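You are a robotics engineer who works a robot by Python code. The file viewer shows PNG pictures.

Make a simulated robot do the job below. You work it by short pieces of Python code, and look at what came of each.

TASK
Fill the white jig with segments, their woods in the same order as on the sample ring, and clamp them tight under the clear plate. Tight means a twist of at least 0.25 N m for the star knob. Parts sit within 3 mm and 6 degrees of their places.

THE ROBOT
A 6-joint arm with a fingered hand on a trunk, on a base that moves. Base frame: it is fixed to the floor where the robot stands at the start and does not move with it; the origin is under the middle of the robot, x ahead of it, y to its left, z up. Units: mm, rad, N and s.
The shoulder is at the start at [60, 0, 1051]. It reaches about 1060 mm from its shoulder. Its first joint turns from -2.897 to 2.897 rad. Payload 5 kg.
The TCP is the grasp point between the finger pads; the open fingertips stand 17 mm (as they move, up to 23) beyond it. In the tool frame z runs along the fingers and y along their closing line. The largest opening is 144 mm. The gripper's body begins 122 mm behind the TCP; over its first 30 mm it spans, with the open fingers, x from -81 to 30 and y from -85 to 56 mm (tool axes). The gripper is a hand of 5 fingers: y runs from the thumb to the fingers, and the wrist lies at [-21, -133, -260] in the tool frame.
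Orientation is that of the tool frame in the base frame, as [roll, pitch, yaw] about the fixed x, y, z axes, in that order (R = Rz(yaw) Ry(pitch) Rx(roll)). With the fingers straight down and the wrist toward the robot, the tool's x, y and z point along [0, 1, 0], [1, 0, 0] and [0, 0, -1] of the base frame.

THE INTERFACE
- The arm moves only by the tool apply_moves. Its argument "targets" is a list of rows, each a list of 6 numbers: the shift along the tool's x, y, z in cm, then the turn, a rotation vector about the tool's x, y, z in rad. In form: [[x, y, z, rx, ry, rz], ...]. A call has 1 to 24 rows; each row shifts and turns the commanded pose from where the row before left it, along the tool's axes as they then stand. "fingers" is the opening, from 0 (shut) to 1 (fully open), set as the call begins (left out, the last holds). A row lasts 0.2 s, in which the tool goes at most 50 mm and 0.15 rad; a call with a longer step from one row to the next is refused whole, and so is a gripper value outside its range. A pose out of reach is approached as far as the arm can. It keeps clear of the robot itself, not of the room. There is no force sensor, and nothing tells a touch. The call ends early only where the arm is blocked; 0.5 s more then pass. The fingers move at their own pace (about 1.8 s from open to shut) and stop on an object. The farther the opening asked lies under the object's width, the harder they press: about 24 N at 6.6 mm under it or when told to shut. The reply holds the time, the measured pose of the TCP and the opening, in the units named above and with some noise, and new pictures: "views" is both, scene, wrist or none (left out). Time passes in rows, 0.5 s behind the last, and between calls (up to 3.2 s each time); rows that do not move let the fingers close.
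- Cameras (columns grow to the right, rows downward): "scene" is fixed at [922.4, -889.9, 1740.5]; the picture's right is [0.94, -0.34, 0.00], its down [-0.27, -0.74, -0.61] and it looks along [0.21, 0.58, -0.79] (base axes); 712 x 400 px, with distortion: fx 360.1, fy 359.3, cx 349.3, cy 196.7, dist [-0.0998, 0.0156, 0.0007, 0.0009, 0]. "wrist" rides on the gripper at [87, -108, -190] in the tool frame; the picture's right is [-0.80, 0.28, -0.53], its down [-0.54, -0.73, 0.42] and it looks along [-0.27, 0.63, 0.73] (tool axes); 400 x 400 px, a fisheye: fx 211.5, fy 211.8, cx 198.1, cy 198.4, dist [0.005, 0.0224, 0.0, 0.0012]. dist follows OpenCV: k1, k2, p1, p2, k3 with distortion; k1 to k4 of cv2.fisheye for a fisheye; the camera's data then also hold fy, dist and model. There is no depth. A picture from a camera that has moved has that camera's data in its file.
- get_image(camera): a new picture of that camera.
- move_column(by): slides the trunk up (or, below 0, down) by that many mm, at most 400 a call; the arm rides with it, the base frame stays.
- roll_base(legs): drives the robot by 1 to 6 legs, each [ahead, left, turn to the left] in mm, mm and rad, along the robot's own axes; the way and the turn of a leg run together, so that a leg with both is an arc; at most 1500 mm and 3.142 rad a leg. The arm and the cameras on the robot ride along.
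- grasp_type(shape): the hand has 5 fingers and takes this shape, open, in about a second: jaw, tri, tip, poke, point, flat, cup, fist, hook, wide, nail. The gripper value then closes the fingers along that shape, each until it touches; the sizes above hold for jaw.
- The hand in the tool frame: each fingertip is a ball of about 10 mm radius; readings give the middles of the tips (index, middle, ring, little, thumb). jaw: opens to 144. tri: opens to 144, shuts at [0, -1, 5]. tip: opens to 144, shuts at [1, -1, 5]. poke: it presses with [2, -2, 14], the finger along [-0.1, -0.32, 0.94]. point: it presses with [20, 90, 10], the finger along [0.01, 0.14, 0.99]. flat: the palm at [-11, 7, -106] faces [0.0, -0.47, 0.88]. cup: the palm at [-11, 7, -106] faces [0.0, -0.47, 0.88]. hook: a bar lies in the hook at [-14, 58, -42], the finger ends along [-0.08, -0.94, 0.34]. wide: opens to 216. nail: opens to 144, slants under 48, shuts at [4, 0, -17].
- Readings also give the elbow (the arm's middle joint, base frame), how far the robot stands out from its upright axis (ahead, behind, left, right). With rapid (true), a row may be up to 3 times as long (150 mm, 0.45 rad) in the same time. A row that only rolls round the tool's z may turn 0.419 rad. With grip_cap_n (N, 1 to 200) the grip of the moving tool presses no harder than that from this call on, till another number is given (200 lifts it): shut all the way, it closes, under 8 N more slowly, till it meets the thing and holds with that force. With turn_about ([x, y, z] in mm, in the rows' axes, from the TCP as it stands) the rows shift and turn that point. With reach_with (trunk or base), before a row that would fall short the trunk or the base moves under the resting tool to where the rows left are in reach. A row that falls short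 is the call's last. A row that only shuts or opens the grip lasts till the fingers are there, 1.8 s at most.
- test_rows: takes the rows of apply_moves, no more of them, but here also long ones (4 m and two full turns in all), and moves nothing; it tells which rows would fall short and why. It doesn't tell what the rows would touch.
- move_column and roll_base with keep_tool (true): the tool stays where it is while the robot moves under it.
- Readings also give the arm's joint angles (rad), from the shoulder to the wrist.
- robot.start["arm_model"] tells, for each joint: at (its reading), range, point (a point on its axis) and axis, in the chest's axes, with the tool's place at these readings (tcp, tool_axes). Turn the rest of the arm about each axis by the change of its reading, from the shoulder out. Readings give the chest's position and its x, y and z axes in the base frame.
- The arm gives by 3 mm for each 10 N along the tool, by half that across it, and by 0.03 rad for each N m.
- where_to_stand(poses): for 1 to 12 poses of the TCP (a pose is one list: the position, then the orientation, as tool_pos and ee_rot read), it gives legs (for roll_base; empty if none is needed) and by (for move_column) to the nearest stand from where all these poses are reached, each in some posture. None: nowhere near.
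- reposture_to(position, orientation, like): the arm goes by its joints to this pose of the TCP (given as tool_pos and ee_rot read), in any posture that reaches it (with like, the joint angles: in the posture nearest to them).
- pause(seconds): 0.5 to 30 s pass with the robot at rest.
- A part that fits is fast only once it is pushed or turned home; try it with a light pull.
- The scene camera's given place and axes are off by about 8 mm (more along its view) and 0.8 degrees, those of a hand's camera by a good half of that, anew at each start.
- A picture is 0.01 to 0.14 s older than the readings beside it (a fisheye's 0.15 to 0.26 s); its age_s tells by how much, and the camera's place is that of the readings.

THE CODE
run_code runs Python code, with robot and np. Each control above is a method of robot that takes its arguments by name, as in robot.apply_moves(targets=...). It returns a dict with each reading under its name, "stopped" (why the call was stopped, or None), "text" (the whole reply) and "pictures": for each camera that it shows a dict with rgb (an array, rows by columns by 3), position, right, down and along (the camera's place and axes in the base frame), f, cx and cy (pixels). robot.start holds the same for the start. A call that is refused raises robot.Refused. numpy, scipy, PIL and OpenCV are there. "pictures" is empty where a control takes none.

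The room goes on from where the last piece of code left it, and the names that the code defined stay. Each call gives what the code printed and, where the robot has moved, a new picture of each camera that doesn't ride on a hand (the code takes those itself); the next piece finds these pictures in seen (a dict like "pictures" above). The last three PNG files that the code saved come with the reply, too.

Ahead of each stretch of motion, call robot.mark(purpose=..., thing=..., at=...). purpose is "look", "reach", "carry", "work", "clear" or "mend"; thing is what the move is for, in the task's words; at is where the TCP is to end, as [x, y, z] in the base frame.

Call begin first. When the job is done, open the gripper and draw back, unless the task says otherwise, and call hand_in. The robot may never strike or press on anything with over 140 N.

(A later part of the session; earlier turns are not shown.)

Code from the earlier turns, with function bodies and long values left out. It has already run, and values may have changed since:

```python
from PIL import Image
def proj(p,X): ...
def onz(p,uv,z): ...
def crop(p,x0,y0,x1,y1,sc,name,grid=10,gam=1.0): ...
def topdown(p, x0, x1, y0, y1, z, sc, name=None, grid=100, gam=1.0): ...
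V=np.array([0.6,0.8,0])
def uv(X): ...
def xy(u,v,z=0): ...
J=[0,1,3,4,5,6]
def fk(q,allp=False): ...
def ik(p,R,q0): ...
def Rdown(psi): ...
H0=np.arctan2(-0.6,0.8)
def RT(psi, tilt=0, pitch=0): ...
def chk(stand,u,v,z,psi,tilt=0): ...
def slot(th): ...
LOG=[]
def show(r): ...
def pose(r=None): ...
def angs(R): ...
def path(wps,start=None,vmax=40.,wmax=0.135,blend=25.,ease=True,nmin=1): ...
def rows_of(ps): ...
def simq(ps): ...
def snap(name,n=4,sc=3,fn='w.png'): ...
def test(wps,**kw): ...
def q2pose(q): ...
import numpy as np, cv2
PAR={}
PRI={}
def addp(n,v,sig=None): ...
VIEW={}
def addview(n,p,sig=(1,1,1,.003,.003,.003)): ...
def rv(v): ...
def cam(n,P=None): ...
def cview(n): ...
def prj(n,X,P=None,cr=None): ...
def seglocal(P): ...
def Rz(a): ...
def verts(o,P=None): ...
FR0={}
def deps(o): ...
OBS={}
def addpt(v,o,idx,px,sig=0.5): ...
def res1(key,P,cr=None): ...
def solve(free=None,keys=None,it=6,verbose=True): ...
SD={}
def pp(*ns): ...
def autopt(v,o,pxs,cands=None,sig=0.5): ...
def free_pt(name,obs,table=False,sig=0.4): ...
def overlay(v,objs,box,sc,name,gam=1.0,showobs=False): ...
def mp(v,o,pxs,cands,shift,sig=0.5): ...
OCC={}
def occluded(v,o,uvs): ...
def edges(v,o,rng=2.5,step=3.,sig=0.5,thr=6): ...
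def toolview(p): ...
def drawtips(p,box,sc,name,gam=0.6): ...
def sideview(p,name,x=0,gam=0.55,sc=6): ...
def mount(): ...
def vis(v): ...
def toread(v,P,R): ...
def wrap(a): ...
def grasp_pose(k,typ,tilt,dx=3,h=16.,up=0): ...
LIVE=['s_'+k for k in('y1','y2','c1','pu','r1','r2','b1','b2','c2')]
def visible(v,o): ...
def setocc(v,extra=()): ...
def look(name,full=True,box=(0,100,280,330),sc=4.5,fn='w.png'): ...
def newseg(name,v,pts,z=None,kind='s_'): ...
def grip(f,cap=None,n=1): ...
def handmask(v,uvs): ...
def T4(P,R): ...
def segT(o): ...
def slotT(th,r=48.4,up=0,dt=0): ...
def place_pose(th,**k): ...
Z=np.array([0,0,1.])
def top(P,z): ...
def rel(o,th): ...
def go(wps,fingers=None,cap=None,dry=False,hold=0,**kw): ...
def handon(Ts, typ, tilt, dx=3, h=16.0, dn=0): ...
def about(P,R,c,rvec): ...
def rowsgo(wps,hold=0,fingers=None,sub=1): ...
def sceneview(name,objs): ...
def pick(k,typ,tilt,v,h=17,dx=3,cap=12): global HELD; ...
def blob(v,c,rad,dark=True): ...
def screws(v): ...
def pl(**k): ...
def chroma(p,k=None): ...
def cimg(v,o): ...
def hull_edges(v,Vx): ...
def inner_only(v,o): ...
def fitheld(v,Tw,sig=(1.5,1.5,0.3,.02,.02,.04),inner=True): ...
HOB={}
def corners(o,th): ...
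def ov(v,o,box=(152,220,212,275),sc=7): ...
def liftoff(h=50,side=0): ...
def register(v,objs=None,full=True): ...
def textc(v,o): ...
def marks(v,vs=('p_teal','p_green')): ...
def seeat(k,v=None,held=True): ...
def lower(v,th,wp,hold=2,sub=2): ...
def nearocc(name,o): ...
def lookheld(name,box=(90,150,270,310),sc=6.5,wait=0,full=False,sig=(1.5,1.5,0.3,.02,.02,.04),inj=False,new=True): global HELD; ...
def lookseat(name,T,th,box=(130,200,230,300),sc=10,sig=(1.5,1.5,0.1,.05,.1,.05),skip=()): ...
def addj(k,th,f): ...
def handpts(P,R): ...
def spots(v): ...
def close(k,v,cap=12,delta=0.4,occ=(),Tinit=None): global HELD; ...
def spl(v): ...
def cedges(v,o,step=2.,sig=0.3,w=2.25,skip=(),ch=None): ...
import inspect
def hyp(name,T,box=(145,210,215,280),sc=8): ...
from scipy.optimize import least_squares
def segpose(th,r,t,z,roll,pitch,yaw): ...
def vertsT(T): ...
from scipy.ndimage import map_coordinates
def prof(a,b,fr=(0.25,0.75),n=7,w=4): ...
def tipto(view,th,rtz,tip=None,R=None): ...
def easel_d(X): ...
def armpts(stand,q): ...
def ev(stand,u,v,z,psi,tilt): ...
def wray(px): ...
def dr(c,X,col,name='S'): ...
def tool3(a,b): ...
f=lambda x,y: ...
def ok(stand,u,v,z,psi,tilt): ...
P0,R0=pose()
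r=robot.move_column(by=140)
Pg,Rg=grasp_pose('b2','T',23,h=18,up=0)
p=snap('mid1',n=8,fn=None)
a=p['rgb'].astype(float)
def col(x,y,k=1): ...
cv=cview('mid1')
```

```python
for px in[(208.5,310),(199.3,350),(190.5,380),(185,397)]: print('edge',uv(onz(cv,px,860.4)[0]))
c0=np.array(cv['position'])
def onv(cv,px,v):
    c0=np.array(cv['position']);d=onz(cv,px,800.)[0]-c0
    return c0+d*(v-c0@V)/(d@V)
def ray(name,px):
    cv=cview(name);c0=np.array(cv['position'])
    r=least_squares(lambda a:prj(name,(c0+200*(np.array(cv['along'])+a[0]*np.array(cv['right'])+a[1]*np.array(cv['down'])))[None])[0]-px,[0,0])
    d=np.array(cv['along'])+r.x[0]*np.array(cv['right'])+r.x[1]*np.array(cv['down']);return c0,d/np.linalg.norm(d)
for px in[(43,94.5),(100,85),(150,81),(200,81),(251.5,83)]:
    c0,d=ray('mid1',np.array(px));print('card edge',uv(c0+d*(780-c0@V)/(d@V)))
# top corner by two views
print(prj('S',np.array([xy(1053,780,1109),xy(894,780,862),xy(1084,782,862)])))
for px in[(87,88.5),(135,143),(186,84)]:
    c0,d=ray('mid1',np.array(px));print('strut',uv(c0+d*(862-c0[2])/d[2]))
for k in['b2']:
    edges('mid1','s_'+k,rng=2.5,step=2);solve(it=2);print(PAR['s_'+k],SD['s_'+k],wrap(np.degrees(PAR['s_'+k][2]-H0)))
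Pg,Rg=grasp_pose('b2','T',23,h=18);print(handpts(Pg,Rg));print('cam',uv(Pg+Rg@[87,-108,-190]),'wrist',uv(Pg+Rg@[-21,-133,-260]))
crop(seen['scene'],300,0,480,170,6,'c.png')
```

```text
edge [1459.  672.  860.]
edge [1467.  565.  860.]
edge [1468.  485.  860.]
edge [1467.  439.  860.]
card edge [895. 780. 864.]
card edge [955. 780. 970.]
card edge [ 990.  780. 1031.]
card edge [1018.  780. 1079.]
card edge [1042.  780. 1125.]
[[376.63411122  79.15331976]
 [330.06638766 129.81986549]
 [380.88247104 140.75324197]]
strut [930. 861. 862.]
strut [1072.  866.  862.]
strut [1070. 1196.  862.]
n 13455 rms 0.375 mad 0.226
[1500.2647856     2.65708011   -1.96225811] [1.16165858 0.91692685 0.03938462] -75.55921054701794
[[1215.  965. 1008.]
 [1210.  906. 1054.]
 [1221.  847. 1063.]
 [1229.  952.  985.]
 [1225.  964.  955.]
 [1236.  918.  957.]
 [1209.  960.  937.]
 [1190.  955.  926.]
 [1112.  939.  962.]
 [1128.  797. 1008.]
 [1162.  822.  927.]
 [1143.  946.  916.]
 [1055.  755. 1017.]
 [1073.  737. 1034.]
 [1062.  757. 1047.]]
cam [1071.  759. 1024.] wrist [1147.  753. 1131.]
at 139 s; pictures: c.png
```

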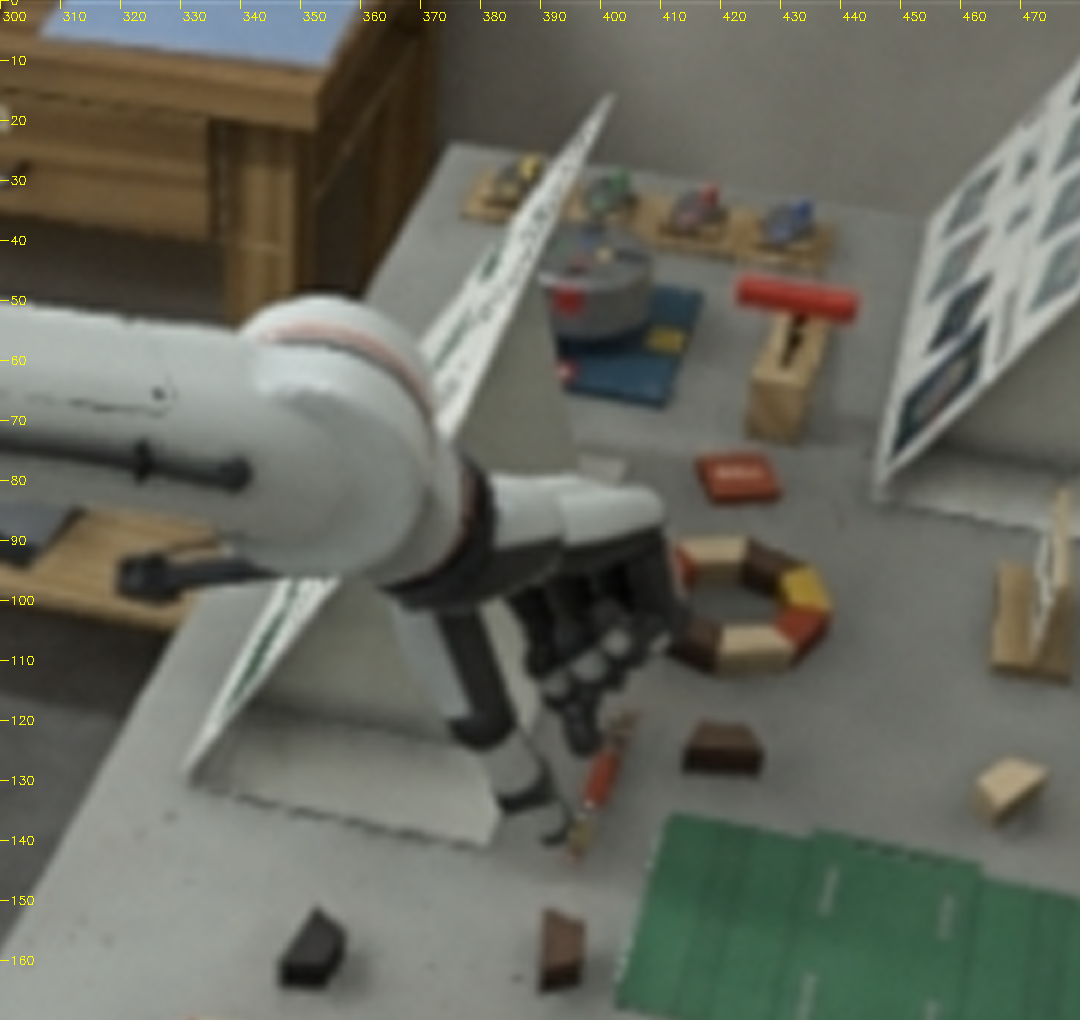

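```python
def easel_d(X):
    def pr(poly,v0):
        poly=np.array(poly,np.float32);d2=np.array([max(0,-cv2.pointPolygonTest(poly,(float(x[0]),float(x[2])),True)) for x in X])
        return np.hypot(d2,np.maximum(0,np.maximum(v0-X[:,1],X[:,1]-1290)))
    return np.minimum(pr([[892,860],[1040,1127],[1046,1125],[899,860]],778),pr([[895,860],[1035,1110],[1078,860]],858))
T={'b2T+':(1199,902,884,104.5,21),'b2up':(1205,880,950,104.5,21),'c2I+':(1371,921,884,-33,17),'c2up':(1330,900,980,-33,17),'45T+':(1041,543,900,-134,21)}
for st in[(610,620,0,1090),(610,650,0,1090),(610,650,0,1130),(610,650,0,1170),(620,620,0,1130)]:
    print(st)
    for k,a in T.items(): print('  ',k,ev(st,*a))
print(ev((560,135,0,1090),1140,672,1026,88,24),ev((610,650,0,1090),1140,672,1026,88,24))
```

```text
(610, 620, 0, 1090)
   b2T+ e0 q[-0.27  0.45  1.9   0.84  0.88 -2.71] arm46 hand59 wall221
   b2up e0 q[-0.22  0.34  1.86  0.67  1.   -2.61] arm82 hand54 wall215
   c2I+ e0 q[-0.6   1.16  0.64 -1.21  1.65  0.73] arm19 hand256 wall13
   c2up e0 q[-0.6   0.86  0.93 -1.21  1.66  0.74] arm111 hand218 wall54
   45T+ e0 q[ 0.06  0.44  1.86 -0.86  1.85  1.68] arm167 hand183 wall224
(610, 650, 0, 1090)
   b2T+ e0 q[-0.21  0.43  1.92  0.82  0.91 -2.76] arm45 hand59 wall221
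   b2up e0 q[-0.16  0.33  1.88  0.65  1.04 -2.66] arm82 hand54 wall215
   c2I+ e0 q[-0.56  1.07  0.8  -1.19  1.55  0.8 ] arm42 hand256 wall13
   c2up e0 q[-0.57  0.8   1.05 -1.19  1.58  0.77] arm119 hand218 wall54
   45T+ e0 q[ 0.12  0.44  1.85 -0.89  1.84  1.64] arm164 hand183 wall224
(610, 650, 0, 1130)
   b2T+ e0 q[-0.21  0.51  1.93  0.9   0.87 -2.85] arm50 hand59 wall221
   b2up e0 q[-0.16  0.39  1.9   0.73  0.98 -2.74] arm82 hand54 wall215
   c2I+ e0 q[-0.56  1.12  0.82 -1.18  1.49  0.87] arm59 hand256 wall13
   c2up e0 q[-0.57  0.83  1.09 -1.18  1.51  0.85] arm132 hand218 wall54
   45T+ e0 q[ 0.12  0.51  1.86 -0.85  1.73  1.71] arm168 hand183 wall224
(610, 650, 0, 1170)
   b2T+ e0 q[-0.21  0.59  1.92  0.99  0.83 -2.95] arm55 hand59 wall221
   b2up e0 q[-0.16  0.46  1.92  0.82  0.93 -2.82] arm82 hand54 wall215
   c2I+ e0 q[-0.56  1.18  0.81 -1.17  1.44  0.92] arm74 hand256 wall13
   c2up e0 q[-0.57  0.87  1.12 -1.17  1.44  0.93] arm143 hand218 wall54
   45T+ e0 q[ 0.12  0.59  1.86 -0.81  1.64  1.78] arm173 hand183 wall224
(620, 620, 0, 1130)
   b2T+ e0 q[-0.27  0.5   1.94  0.95  0.82 -2.82] arm52 hand59 wall221
   b2up e0 q[-0.23  0.38  1.92  0.77  0.93 -2.69] arm82 hand54 wall215
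   c2I+ e0 q[-0.6   1.16  0.74 -1.19  1.55  0.85] arm49 hand256 wall13
   c2up e0 q[-0.61  0.86  1.04 -1.19  1.56  0.85] arm130 hand218 wall54
   45T+ e0 q[ 0.06  0.49  1.91 -0.81  1.73  1.76] arm172 hand183 wall224
e0 q[-0.76  0.47  1.48  0.27  0.57 -1.36] arm169 hand57 wall279 e0 q[ 0.28 -0.05  2.15  0.55  1.21 -2.76] arm169 hand57 wall279
at 139 s; pictures: none, as the robot has not moved
```

```python
r=robot.roll_base(legs=[[55,520,0]],keep_tool=True);show(r);print(r['text'][:600])
bx,by,bh=r['robot x, y, heading'];print(uv([bx,by,0]),bh-H0,angs(pose()[1]))
p=snap('mid2',n=6,fn=None);addview('mid2',p,(8,8,3,.005,.005,.01))
overlay('mid2',['jig','s_b1','s_b2','s_c2'],(0,100,280,380),4,'w.png',showobs=False,gam=0.7);
```

```text
t 150.4 stopped None pos [1319.3, -137.5, 1027.6] [1138.  682. 1028.] rot [3.138, 0.42, 2.47] w 40.4
  q [0.311, -0.058, 0.0, 2.154, 0.541, 1.23, -2.784] base [884.0, 159.8, -0.627] chest [886.7, 164.3, 1089.5] tips [-0.6, 30.4, 5.3] [-0.8, -34.0, 4.3]
time_s: 150.4
tool_pos: [1319.3, -137.5, 1027.6]
ee_rot: [3.138, 0.42, 2.47]
gripper_width: 40.4
shape: tip
fingertips: [[-0.6, 30.4, 5.3], [-12.5, -4.9, -67.1], [-35.8, -10.1, -78.7], [-50.9, -12.3, -87.9], [-0.8, -34.0, 4.3]]
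joint angles: [0.311, -0.058, 0.0, 2.154, 0.541, 1.23, -2.784]
elbow: [947.6, 114.7, 1446.9]
trunk travel left (down, up): [-499.0, 91.0]
robot x, y, heading: [884.0, 159.8, -0.627]
stands out: [579.0, 319.0, 319.0, 319.0]
chest position: [886.7, 164.3, 1089.5]
chest axes: [[0.8107, -0.5854, -0.0005], [0.5854, 0.8107, -0.0002], [0.0006, -0.0001, 1.0]]
[611. 658.   0.] 0.01650110879328437 (np.float64(88.47), np.float64(24.06), np.float64(-0.19))
at 150 s; pictures: scene, w.png
```

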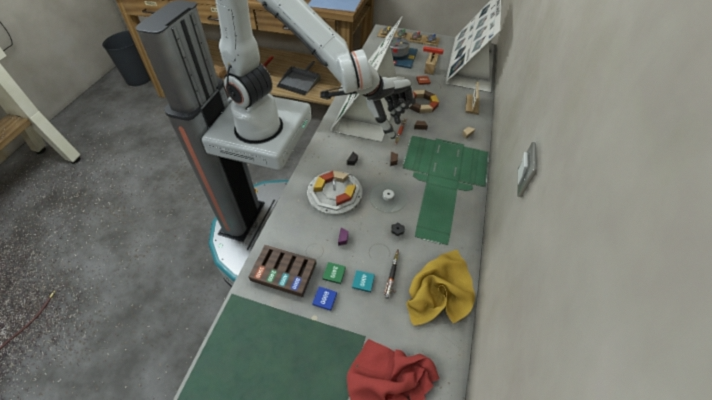

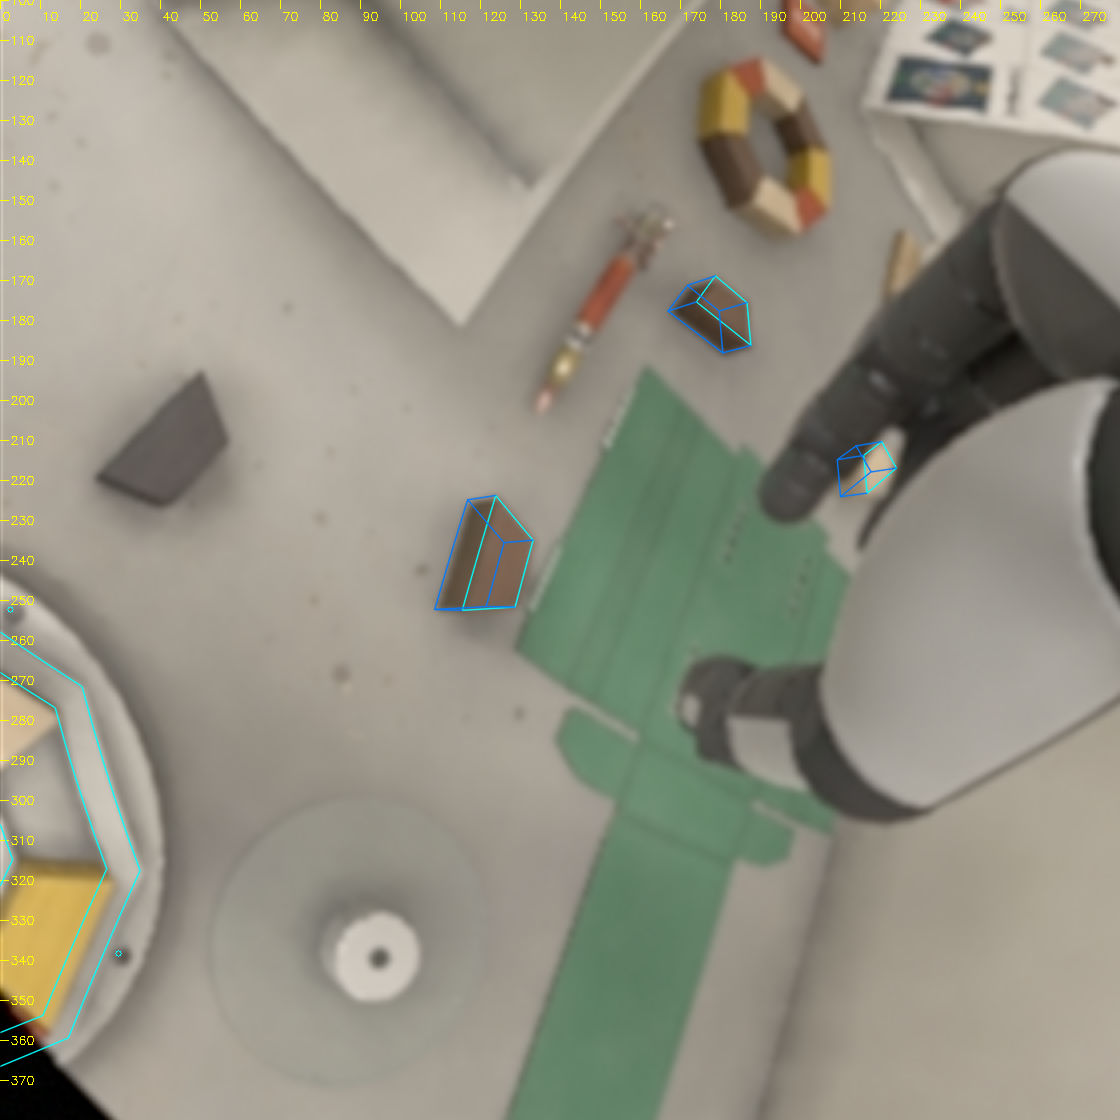

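```python
register('mid2',full=False);edges('mid2','s_b2',rng=2.5,step=2);solve(it=2)
def clear(ps,step=1):
    r=LOG[-1];Qs,E=simq(ps);cb=np.array(r['chest position']);Rb=np.array(r['chest axes']).T;out=[]
    for (P,R),qq in list(zip(ps,Qs))[::step]:
        q=np.zeros(7);q[J]=qq;_,_,pts=fk(q,True);pts=[cb+Rb@p for p in pts]
        segs=[(pts[1],pts[2],65),(pts[2],pts[3],55),(pts[3],pts[4],50),(pts[4],pts[5],50)]
        s=[(np.array([uv(a+(b-a)*t) for t in np.linspace(0,1,12)]),r_) for a,b,r_ in segs];h=handpts(P,R)
        out.append((min(easel_d(X).min()-r_ for X,r_ in s),easel_d(h).min(),1465-max(h[:,0].max(),max(X[:,0].max()+r_ for X,r_ in s)),h[:,2].min()))
    out=np.array(out);print('min clearances arm/easel, hand/easel, wall, lowest hand z',out.min(0).round(0),'at',out.argmin(0),'qmin',Qs.min(0).round(2),'qmax',Qs.max(0).round(2));return out
Pg,Rg=grasp_pose('b2','T',21.5,h=18.3,up=30)
wps=[(xy(1195,770,990),RT(94,22)),(Pg+xy(6,-12,28),Rg),(Pg,Rg)]
ps=go(wps,dry=True);clear(ps);print(uv(Pg),angs(Rg))
```

```text
{'s_b1': 23, 'j_y1': 16}
vis-read [ 0.1  1.9 -1.1] [0.1  0.04 0.28] sd [1.32 1.52 1.12]
n 13519 rms 0.374 mad 0.225
rows 9 ikerr 0.0 max dq [0.07 0.07 0.05 0.04 0.05 0.03] qend [-0.17  0.35  1.95  0.76  0.96 -2.73] reach ok
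min clearances arm/easel, hand/easel, wall, lowest hand z [ 55.  42. 222. 948.] at [9 8 6 9] qmin [-0.17 -0.06  1.93  0.54  0.96 -2.79] qmax [ 0.31  0.35  2.15  0.76  1.24 -2.69]
[1194.  903.  914.] (np.float64(104.31), np.float64(21.5), np.float64(-0.0))
at 150 s; pictures: scene
```

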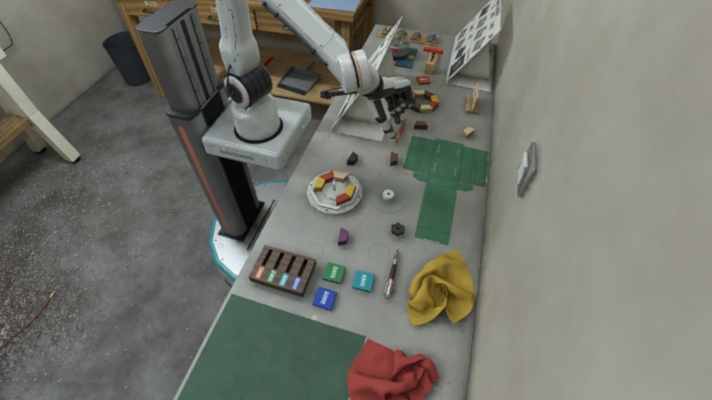

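```python
go(wps,fingers=0.31,hold=2)
p=look('b2a',box=(60,100,280,320),sc=5)
print(PAR['s_b2'],SD['s_b2'],wrap(np.degrees(PAR['s_b2'][2]-H0)))
```

```text
rows 9 ikerr 0.0 max dq [0.07 0.07 0.05 0.04 0.05 0.03] qend [-0.17  0.35  1.95  0.76  0.96 -2.73] reach ok
t 152.7 stopped None pos [1496.6, 6.6, 911.5] [1193.  903.  912.] rot [-3.139, 0.372, 2.747] w 40.3
  q [-0.171, 0.353, 0.0, 1.95, 0.766, 0.948, -2.73] base [884.0, 159.8, -0.627] chest [886.7, 163.2, 1090.2] tips [0.1, 32.3, 6.1] [-0.8, -34.0, 4.3]
  err [-0.   0.9 -2.3] [-0.06  0.22 -0.11] angs [104.21, 21.31, 0.14]
{'s_b1': 8, 's_b2': 23, 's_c2': 14}
n 13568 rms 0.374 mad 0.225
vis-read [-1.   1.2  0.2] [0.03 0.23 0.1 ] sd [0.69 0.72 0.64]
[1500.49915236    2.50233316   -1.9853464 ] [0.76403454 0.65507583 0.01493608] -76.88207213578515
at 153 s; pictures: scene, w.png
```

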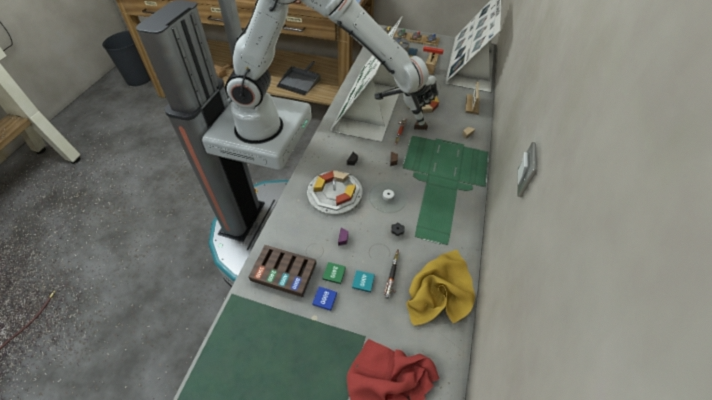

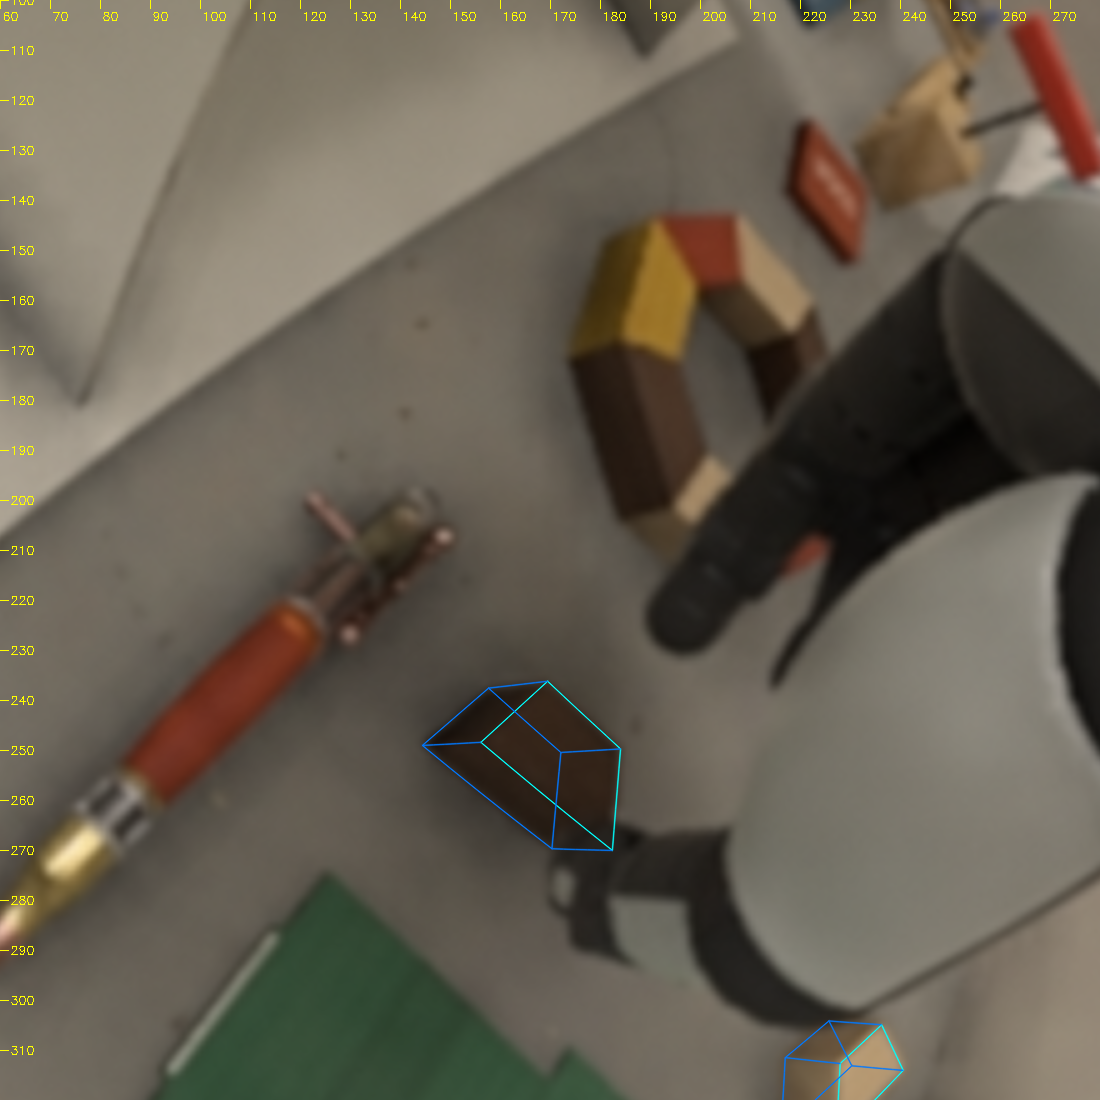

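```python
Pg,Rg=grasp_pose('b2','T',21.5,h=18.0)
w=[toread('b2a',Pg+d*Z,Rg) for d in(19,9,3,0)]
rowsgo(w,hold=2)
v=seeat('b2','b2a',held=False)
overlay(v,['s_b2'],(120,190,240,310),7,'w.png',showobs=True,gam=0.55);
```

```text
t 154.0 stopped None pos [1497.1, 4.8, 883.5] [1195.  902.  884.] rot [-3.141, 0.38, 2.73] w 40.3
  q [-0.171, 0.401, 0.0, 1.967, 0.852, 0.894, -2.796] base [884.0, 159.7, -0.627] chest [886.7, 163.2, 1090.2] tips [0.1, 32.3, 6.1] [-0.8, -34.0, 4.3]
  err [-0.6  0.7  0.2] [-0.11 -0.01  0.25]
{'s_b1': 0, 's_b2': 20, 's_c2': 16} [] vis-read [ 0.7  1.4 -0.9] sd [0.47 0.49 0.56]
G in seg frame [-1.3 -2.4 17.1]
at 154 s; pictures: scene, w.png
```

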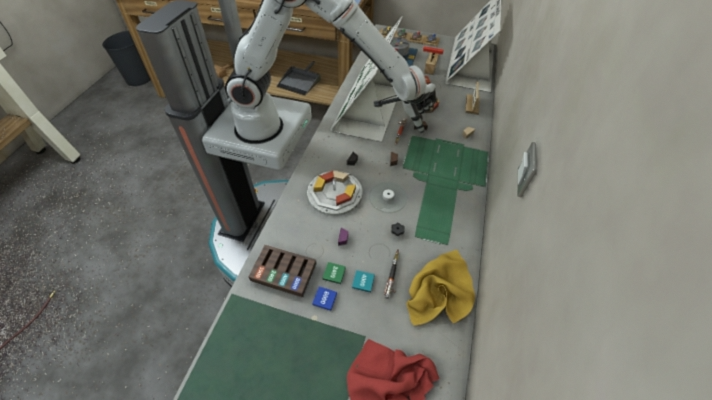

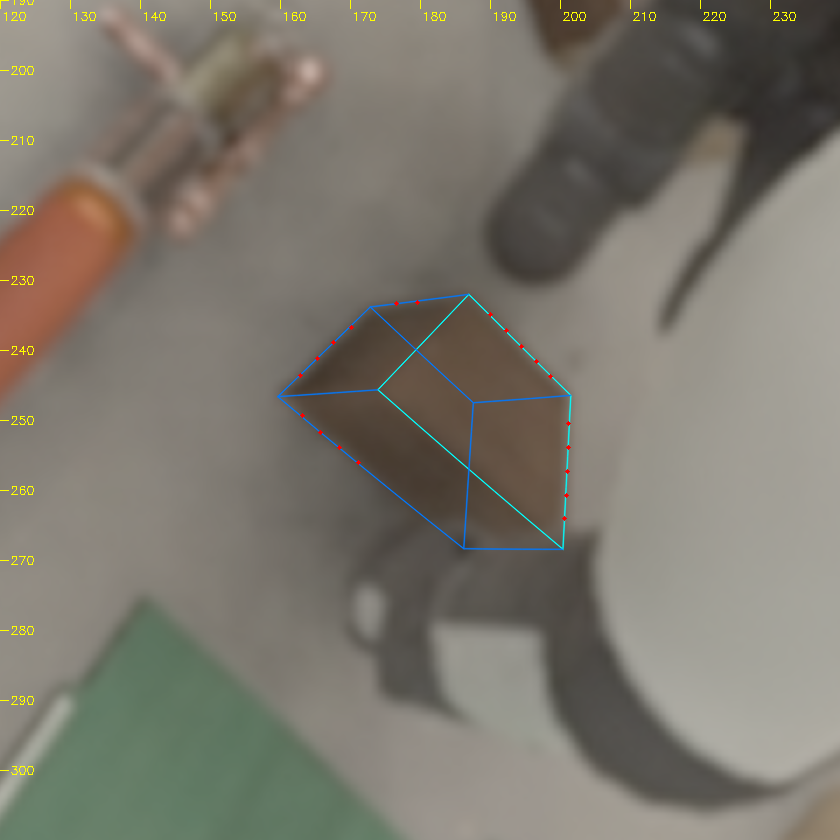

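```python
P0,R0=pose();n_=segT('s_b2')[:3,0]
rowsgo([(P0+0.9*Z+1.0*n_,R0)],hold=1,fingers=0.23)
v=seeat('b2',v,held=False)
vg=close('b2',v,occ=[])
```

```text
t 154.9 stopped None pos [1498.3, 2.3, 886.4] [1197.  901.  886.] rot [-3.141, 0.38, 2.73] w 34.7
  q [-0.168, 0.4, 0.0, 1.965, 0.846, 0.897, -2.794] base [884.0, 159.8, -0.627] chest [886.7, 163.2, 1090.2] tips [1.3, 24.4, 5.3] [-0.3, -26.3, 3.0]
  err [ 1.6 -1.6  2. ] [0. 0. 0.]
{'s_b1': 0, 's_b2': 17, 's_c2': 15} [] vis-read [-0.7  2.9 -1.9] sd [0.47 0.49 0.58]
G in seg frame [-0.3 -2.2 19.1]
t 156.4 stopped None pos [1498.2, 2.4, 886.6] [1197.  901.  887.] rot [-3.141, 0.38, 2.73] w 21.8
  q [-0.168, 0.398, 0.0, 1.967, 0.846, 0.897, -2.794] base [884.0, 159.8, -0.627] chest [886.7, 163.2, 1090.2] tips [1.0, 19.3, 4.8] [-1.2, -20.6, 4.4]
held fit n 23 rms 0.15 shift(n,t,z) [ 0.5   0.44 -0.01] rot deg [-0.2  0.1 -0.5] sd [0.2  0.15 0.1 ] [0.4 0.4 0.7]
tips in seg frame [[-19.5, -3.7, 19.5], [20.3, -1.3, 20.8]]
at 156 s; pictures: scene, g.png
```

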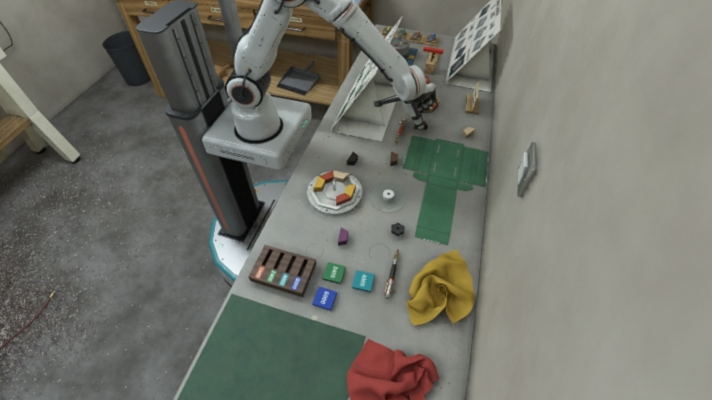

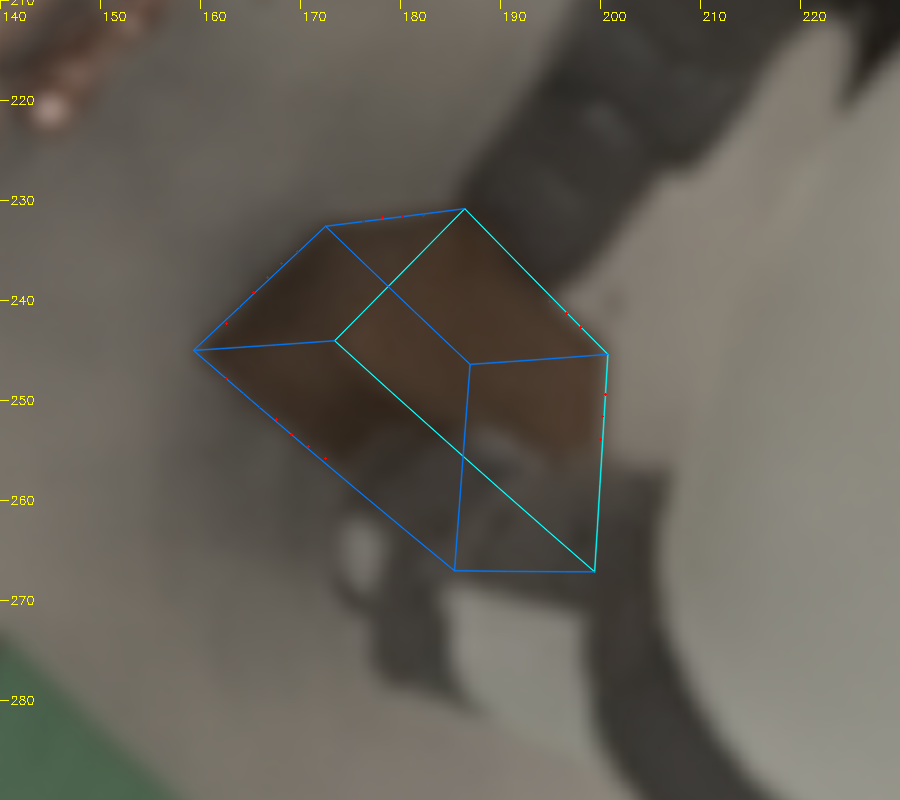

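```python
Ph,Rh=toread(v,*place_pose(45,r=50.0,dt=0,up=27));P0,R0=pose();print(uv(Ph),angs(Rh))
Pf,Rf=place_pose(45)
robot.mark(purpose='carry',thing='far brown segment',at=[float(a) for a in Pf])
wps=[(P0+22*Z,R0),(xy(1215,860,950),RT(100,21.5)),(xy(1240,720,1000),RT(68,21.5)),(xy(1215,610,1005),RT(5,21.5)),(xy(1130,560,990),RT(-70,21.5)),(np.r_[Ph[:2]+xy(8,3,0)[:2],965],RT(-128,21.5)),(Ph+12*Z,Rh),(Ph,Rh)]
ps=go(wps,dry=True);o_=clear(ps)
Qs,E=simq(ps);print(Qs[::3].round(2))
```

```text
[1047.  539.  927.] (np.float64(-133.29), np.float64(21.96), np.float64(0.11))
rows 34 ikerr 0.0 max dq [0.05 0.05 0.04 0.39 0.12 0.48] qend [ 0.17  0.42  1.81 -0.95  1.92  1.53] reach ok
min clearances arm/easel, hand/easel, wall, lowest hand z [ 41.  32. 161. 920.] at [ 0 13  7  0] qmin [-0.17 -0.02  1.78 -1.21  0.3  -2.79] qmax [0.17 0.42 2.16 0.84 1.99 1.53]
[[-0.17  0.4   1.96  0.84  0.9  -2.79]
 [-0.06  0.28  1.93  0.7   0.98 -2.62]
 [ 0.08  0.14  2.01  0.72  0.82 -2.32]
 [ 0.09  0.04  2.11  0.67  0.52 -1.84]
 [ 0.04 -0.01  2.16  0.02  0.3  -0.77]
 [-0.01 -0.    2.15 -0.87  0.48  0.33]
 [-0.09  0.04  2.11 -1.14  0.83  0.74]
 [-0.12  0.12  2.03 -1.2   1.17  0.93]
 [-0.09  0.21  1.92 -1.2   1.47  1.05]
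 [-0.03  0.29  1.84 -1.17  1.72  1.17]
 [ 0.06  0.35  1.79 -1.11  1.91  1.31]
 [ 0.17  0.4   1.8  -0.98  1.96  1.5 ]]
at 156 s; pictures: scene
```

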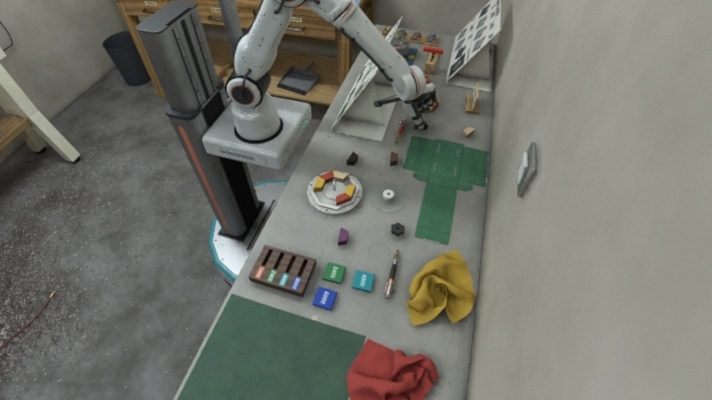

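```python
wps=[(P0+22*Z,R0),(xy(1215,855,945),RT(100,21.5)),(xy(1240,680,995),RT(70,21.5)),(xy(1220,575,1000),RT(5,21.5)),(xy(1130,545,990),RT(-70,21.5)),(np.r_[Ph[:2]+xy(8,3,0)[:2],965],RT(-128,21.5)),(Ph+12*Z,Rh),(Ph,Rh)]
ps=path(wps);o_=clear(ps)
assert o_[:,:2].min()>38
go(wps,hold=2)
o=lookheld('b2h',sig=(1,1,.3,.02,.02,.04));rel(o,45);corners(o,45)
```

```text
min clearances arm/easel, hand/easel, wall, lowest hand z [ 41.  48. 161. 920.] at [0 1 8 0] qmin [-0.17  0.01  1.78 -1.21  0.29 -2.79] qmax [0.2  0.42 2.15 0.84 1.99 1.53]
rows 35 ikerr 0.0 max dq [0.06 0.04 0.04 0.4  0.12 0.51] qend [ 0.17  0.42  1.81 -0.95  1.92  1.53] reach ok
t 165.5 stopped None pos [1160.2, -197.2, 923.8] [1046.  538.  924.] rot [-3.133, 0.387, -1.398] w 22.4
  q [0.173, 0.422, 0.0, 1.812, -0.944, 1.915, 1.538] base [884.0, 159.8, -0.627] chest [886.0, 163.2, 1090.2] tips [0.5, 19.3, 4.6] [1.0, -21.7, 3.6]
  err [-0.4 -0.5 -3.2] [ 0.27 -0.31 -0.12] angs [-133.42, 22.17, 0.45]
{'jig': 55, 's_pu': 33, 'j_y1': 15, 'j_y2': 0, 'j_r1': 2, 'j_r2': 17, 'j_c1': 0} [40]
vis [1162.7 -195.8  922.7] vis-read [ 2.5  1.4 -1.1] [-0.16 -0.    0.06] sd [0.35 0.47 0.38]
held fit n 12 rms 0.72 shift(n,t,z) [-0.34  0.47  0.01] rot deg [ 0.9 -0.  -1.9] sd [0.31 0.44 0.29] [0.8 0.8 0.9]
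tips in seg frame [[-19.3, -3.7, 19.5], [21.7, -2.7, 20.3]]
rel to slot: r,t,z [ 4.33 -1.9  24.51] rot [ 1.  -0.3 -1.9]
   bottom corners (r,t,z): outer- [ 63.3 -26.5  24.1] outer+ [64.9 21.9 25. ] inner+ [41.1 13.1 24.7] inner- [ 40.1 -16.1  24.2]  diag [63.5 61.4]
at 165 s; pictures: scene, w.png
```

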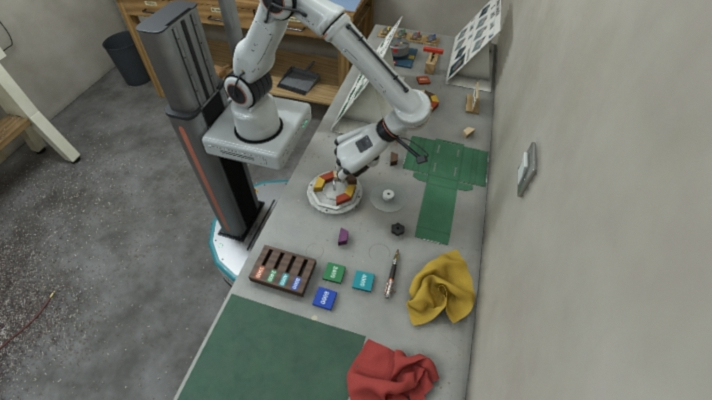

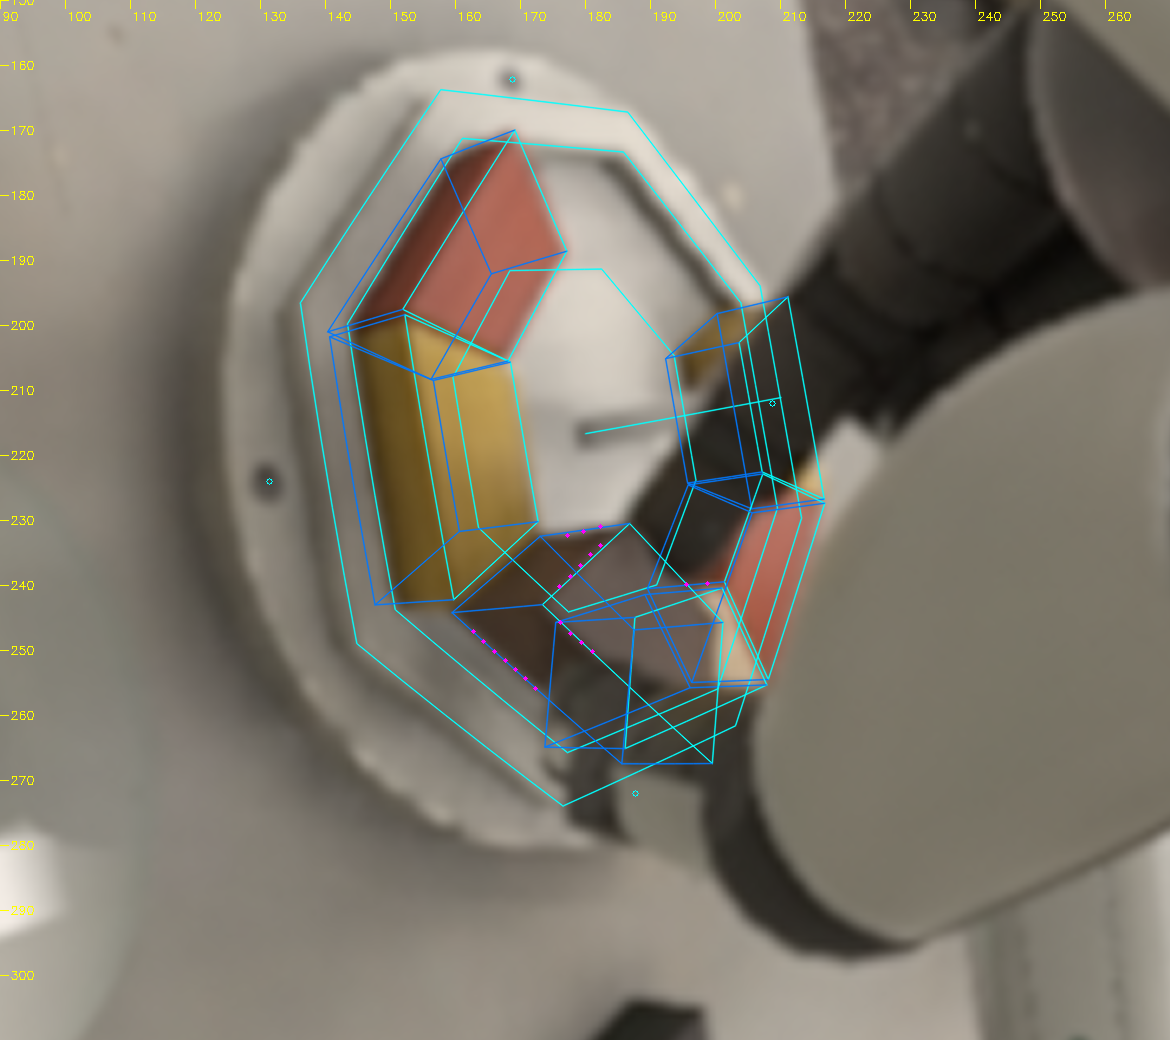

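```python
def ledges(v,o,pairs,step=1.7,sig=0.35,w=2.0,thr=18,m=2.8,occ=True):
    Vx=verts(o);C=spl(v);I=[];Jx=[];T=[];UV=[];N=[];s=np.arange(-w-0.75,w+0.76,0.25);p=VIEW[v]
    tip=proj(toolview(p),np.array(p['r']['fingertips'])[0])[0]
    for i,j in pairs:
        q=prj(v,Vx[[i,j]]);L=np.linalg.norm(q[1]-q[0])
        if L<2*m+1: continue
        n=max(1,int((L-2*m)/step));t=(m+(np.arange(n)+.5)/n*(L-2*m))/L
        X=Vx[i]+t[:,None]*(Vx[j]-Vx[i]);u=prj(v,X);d=(q[1]-q[0])/L;nn=np.array([-d[1],d[0]])
        ok=~(occluded(v,o,u)|occluded(v,o,u-2.*nn)|occluded(v,o,u+2*nn))&(np.linalg.norm(u-tip-[1,-1],axis=1)>9)
        for a in np.where(ok)[0]:
            c=u[a].copy();good=True
            for it in range(4):
                Gd=c+s[:,None]*nn;pr=np.stack([map_coordinates(Ck,[Gd[:,1],Gd[:,0]],order=3,prefilter=False,mode='nearest') for Ck in C],1)
                ci=pr[:4].mean(0);co=pr[-4:].mean(0);dv=ci-co;mg=np.linalg.norm(dv)
                if mg<thr: good=False;break
                f=(pr-co)@dv/mg**2;of=np.trapezoid(f[3:-3],s[3:-3])-w;c=c+np.clip(1.3*of,-1.5,1.5)*nn
            if good and abs(of)<0.2 and f.max()<1.2 and f.min()>-0.2 and np.linalg.norm(c-u[a])<3: I.append(i);Jx.append(j);T.append(t[a]);UV.append(c);N.append(nn)
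    OBS[(v,o,'c')]=dict(i=np.array(I,int),j=np.array(Jx,int),t=np.array(T),uv=np.array(UV).reshape(-1,2),n=np.array(N).reshape(-1,2),sig=sig)
    return len(I)
def lfit(v,Tw,pairs,sig=(1,1,.3,.02,.02,.04),occ=None):
    o='f_'+v;FR0[o]=Tw[:3,:3].copy();addp(o,np.r_[Tw[:3,3],0,0,0],sig)
    if occ is not None: OCC[v]=occ
    for it in range(3):
        n=ledges(v,o,pairs);solve(free=[o],keys=[(v,o,'c')],it=3,verbose=False)
    ob=OBS[(v,o,'c')];res=res1((v,o,'c'),PAR)*ob['sig'];HOB[o]=[OBS.pop((v,o,'c'))]
    d=PAR[o]-PRI[o][0];Rs=Tw[:3,:3]
    print('lfit n',n,'rms',res.std().round(2),'shift',(Rs.T@d[:3]).round(2),'rot',np.degrees(Rs.T@d[3:]).round(1),'sd',SD[o][:3].round(2),{(int(i),int(j)):(int(((ob['i']==i)&(ob['j']==j)).sum()),round(float(res[(ob['i']==i)&(ob['j']==j)].mean()),2)) for i,j in set(zip(ob['i'],ob['j']))})
    return o,np.linalg.inv(T4(*vis(v)))@segT(o)
PT_=[(4,7),(3,7),(2,3),(1,2),(4,5),(0,3),(0,1)]
Tg=segT('f_'+vg).copy();d=cam(vg)[0]-(Tg[:3,3]+10*Z);Tg[:3,3]+=d/d[2]*0.4;H_g=np.linalg.inv(T4(*vis(vg)))@Tg
o1,H1=lfit(vg,Tg,PT_,occ=[])
o2,H2=lfit('b2h',T4(*vis('b2h'))@H_g,PT_,occ=[]);rel(o2,45);corners(o2,45)
Image.fromarray(np.hstack([ov(vg,o1,(145,215,215,275),9),ov('b2h',o2,(145,215,215,275),9)])).save('h.png')
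```

```text
lfit n 31 rms 0.5 shift [-0.07 -0.34  0.06] rot [ 1.1 -0.5  1. ] sd [0.36 0.2  0.28] {(0, 1): (4, 0.16), (1, 2): (5, -0.19), (3, 7): (4, 0.12), (0, 3): (1, 2.54), (2, 3): (2, 0.14), (4, 5): (8, -0.04), (4, 7): (7, 0.13)}
lfit n 37 rms 0.41 shift [-0.37 -0.38 -0.1 ] rot [-0.3 -0.3 -1.3] sd [0.28 0.27 0.27] {(0, 1): (5, 0.03), (1, 2): (4, 0.15), (3, 7): (5, 0.28), (0, 3): (6, 0.41), (2, 3): (1, -0.21), (4, 5): (9, 0.07), (4, 7): (7, 0.06)}
rel to slot: r,t,z [ 4.3  -2.75 24.39] rot [-0.2 -0.6 -1.3]
   bottom corners (r,t,z): outer- [ 63.5 -27.3  24.6] outer+ [64.6 21.2 24.4] inner+ [40.9 12.1 24.2] inner- [ 40.2 -17.   24.3]  diag [64.2 60.7]
at 165 s; pictures: h.png
```

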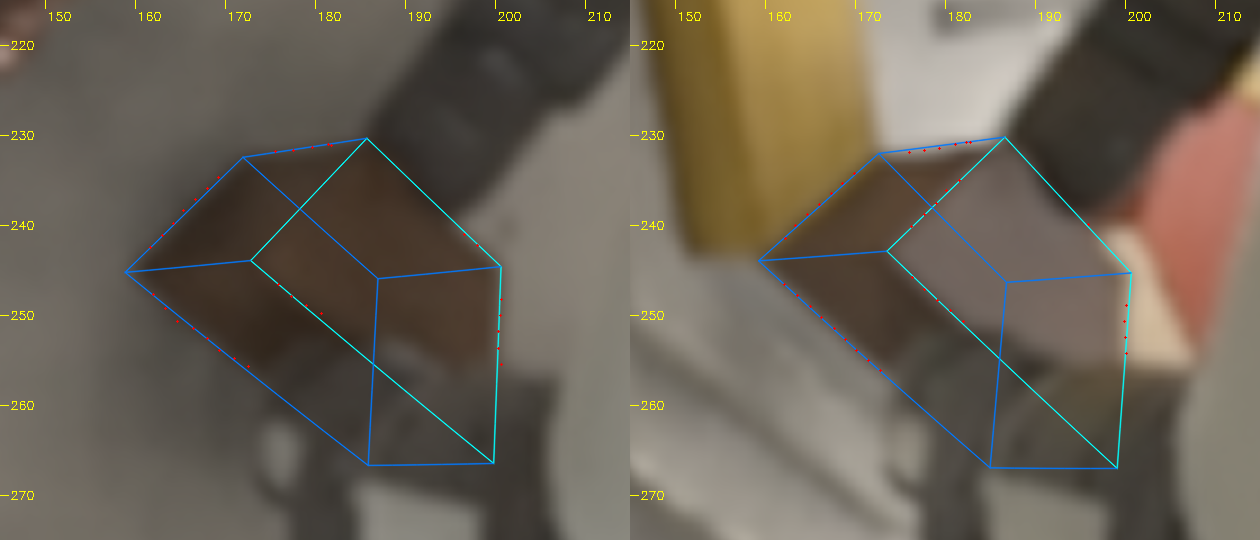

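```python
HELD=H2
def lookb(name,th,pairs=PT_,sig=(.5,.4,.15,.01,.01,.015),box=(130,195,230,295),sc=9,inj=False):
    global HELD
    H0_=HELD.copy()
    import io,contextlib
    buf=io.StringIO()
    with contextlib.redirect_stdout(buf): o=lookheld(name,sig=(.01,.01,.01,1e-4,1e-4,1e-4),box=box,sc=sc,inj=inj)
    print('\n'.join(buf.getvalue().split('\n')[:2]))
    HELD=H0_;Tw=T4(*vis(name))@HELD
    z=(np.linalg.inv(slotT(th,r=0))@Tw)[2,3]
    o,HELD=lfit(name,Tw,[e for e in pairs if not(inj and e in((4,5),(6,7)))],sig,occ=nearocc(name,o) if z<20 else [])
    rel(o,th);corners(o,th)
    im=overlay(name,[q for q in ['jig']+LIVE if q[0]=='j' and visible(name,q)]+[o],box,sc,None,gam=0.7)
    for b in HOB.get(o,[]):
        for q in (b['uv']-box[:2])*sc: cv2.circle(im,tuple(np.int32(q)),2,(255,0,255),-1)
    Image.fromarray(im).save('w.png');return o
lower('b2h',45,[(51.8,-0.3,24.4),(51.5,-0.1,22),(51.0,-0.1,16),(50.3,-0.1,10)])
o=lookb('b2i',45)
```

```text
t 167.5 stopped None pos [1157.5, -193.9, 908.9] [1042.  539.  909.] rot [3.138, 0.392, -1.383] w 23.0
  q [0.166, 0.443, 0.0, 1.829, -0.935, 1.874, 1.56] base [884.0, 159.8, -0.627] chest [886.0, 163.2, 1090.2] tips [0.5, 19.3, 4.6] [0.2, -22.0, 4.3]
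  err [-0.7  1.  -0.5] [ 0.07  0.05 -0.22]
{'jig': 42, 's_pu': 33, 'j_y1': 16, 'j_y2': 0, 'j_r1': 0, 'j_r2': 18, 'j_c1': 0} [40]
vis [1161.1 -192.3  908.9] vis-read [ 3.6  1.6 -0. ] [-0.03 -0.1  -0.04] sd [0.38 0.48 0.39]
lfit n 27 rms 0.56 shift [0.45 0.1  0.01] rot [ 0.6 -0.1  0.8] sd [0.21 0.23 0.14] {(0, 1): (5, 0.03), (1, 2): (5, -0.15), (3, 7): (1, 0.16), (0, 3): (5, 0.07), (2, 3): (2, -1.0), (4, 5): (9, -0.26)}
rel to slot: r,t,z [ 3.41  1.18 10.63] rot [ 0.7 -0.1  0.4]
   bottom corners (r,t,z): outer- [ 63.4 -23.   10.3] outer+ [63.  25.5 11. ] inner+ [39.5 15.7 10.8] inner- [ 39.8 -13.5  10.4]  diag [61.1 62.6]
at 168 s; pictures: scene, w.png
```

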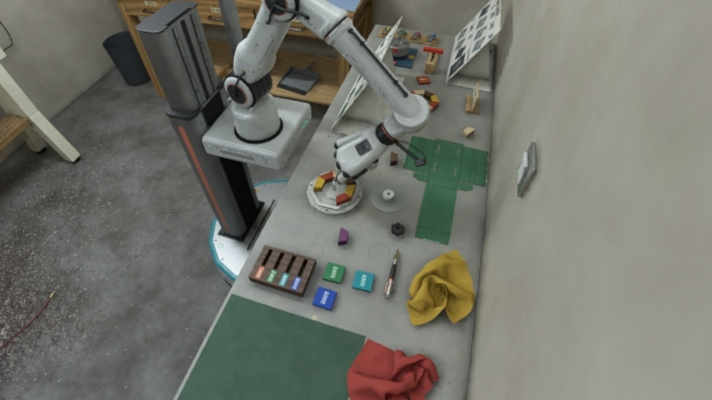

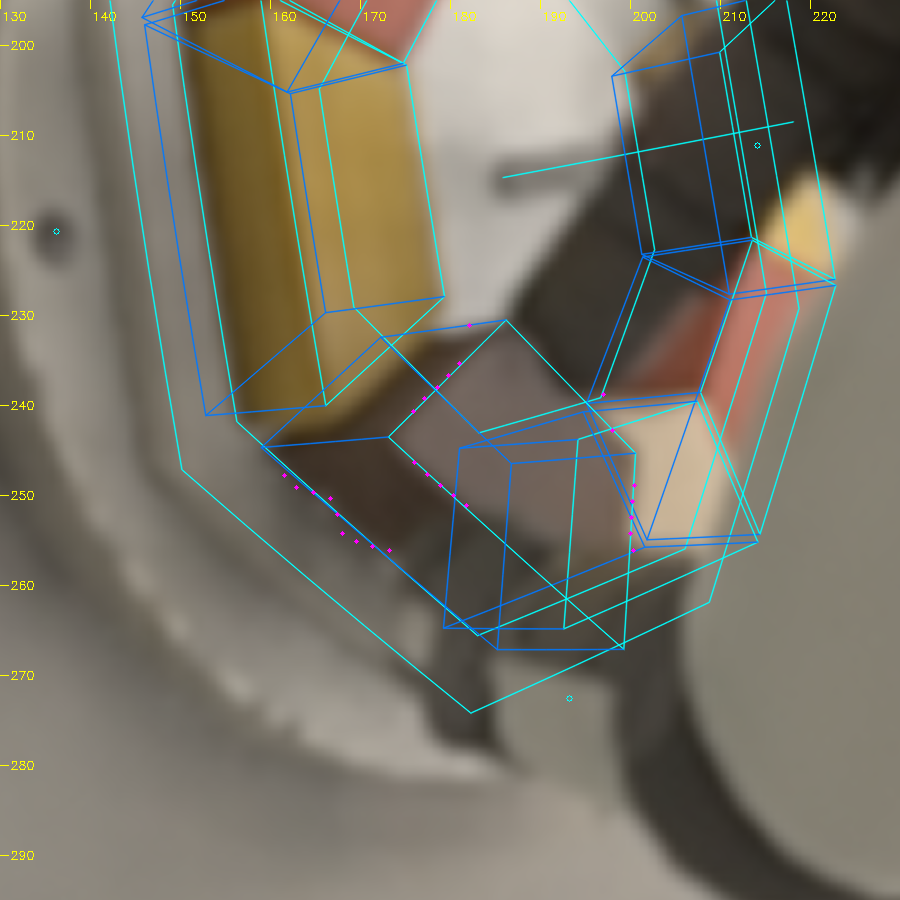

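```python
PB=[(0,1),(0,3),(1,2),(3,7)]
o,HELD=lfit('b2i',T4(*vis('b2i'))@H2,PB,(.4,.4,.15,.01,.01,.012),occ=OCC['b2i']);rel(o,45)
lower('b2i',45,[(49.6,0.2,10),(48.6,0.1,8.5)])
o=lookb('b2j',45,PB,(.3,.3,.1,.008,.008,.01))
```

```text
lfit n 16 rms 0.18 shift [0.26 0.12 0.  ] rot [0.4 0.3 0.4] sd [0.26 0.23 0.14] {(0, 1): (5, -0.08), (3, 7): (1, 0.17), (1, 2): (5, -0.13), (0, 3): (5, 0.06)}
rel to slot: r,t,z [ 3.22  1.2  10.62] rot [0.6 0.2 0. ]
t 168.8 stopped None pos [1155.9, -194.0, 906.9] [1041.  538.  907.] rot [-3.14, 0.381, -1.381] w 23.0
  q [0.168, 0.436, 0.0, 1.841, -0.93, 1.854, 1.578] base [884.0, 159.8, -0.627] chest [886.0, 163.2, 1090.2] tips [0.5, 19.3, 4.6] [0.2, -22.0, 4.3]
  err [0.9 1.2 0.1] [ 0.02 -0.09  0.05]
{'jig': 41, 's_pu': 34, 'j_y1': 15, 'j_y2': 0, 'j_r1': 0, 'j_r2': 18, 'j_c1': 0} [40]
vis [1159.4 -193.3  906.8] vis-read [ 3.5  0.7 -0.1] [-0.04 -0.   -0.07] sd [0.37 0.47 0.38]
lfit n 12 rms 0.21 shift [0.04 0.12 0.01] rot [0.1 0.1 0.2] sd [0.22 0.21 0.1 ] {(0, 1): (5, -0.02), (1, 2): (5, -0.15), (0, 3): (2, -0.0)}
rel to slot: r,t,z [1.52 0.41 8.57] rot [0.1 0.1 0.2]
   bottom corners (r,t,z): outer- [ 61.4 -23.8   8.5] outer+ [61.2 24.7  8.6] inner+ [37.7 14.9  8.6] inner- [ 37.8 -14.2   8.6]  diag [60.2 60.7]
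at 169 s; pictures: scene, w.png
```

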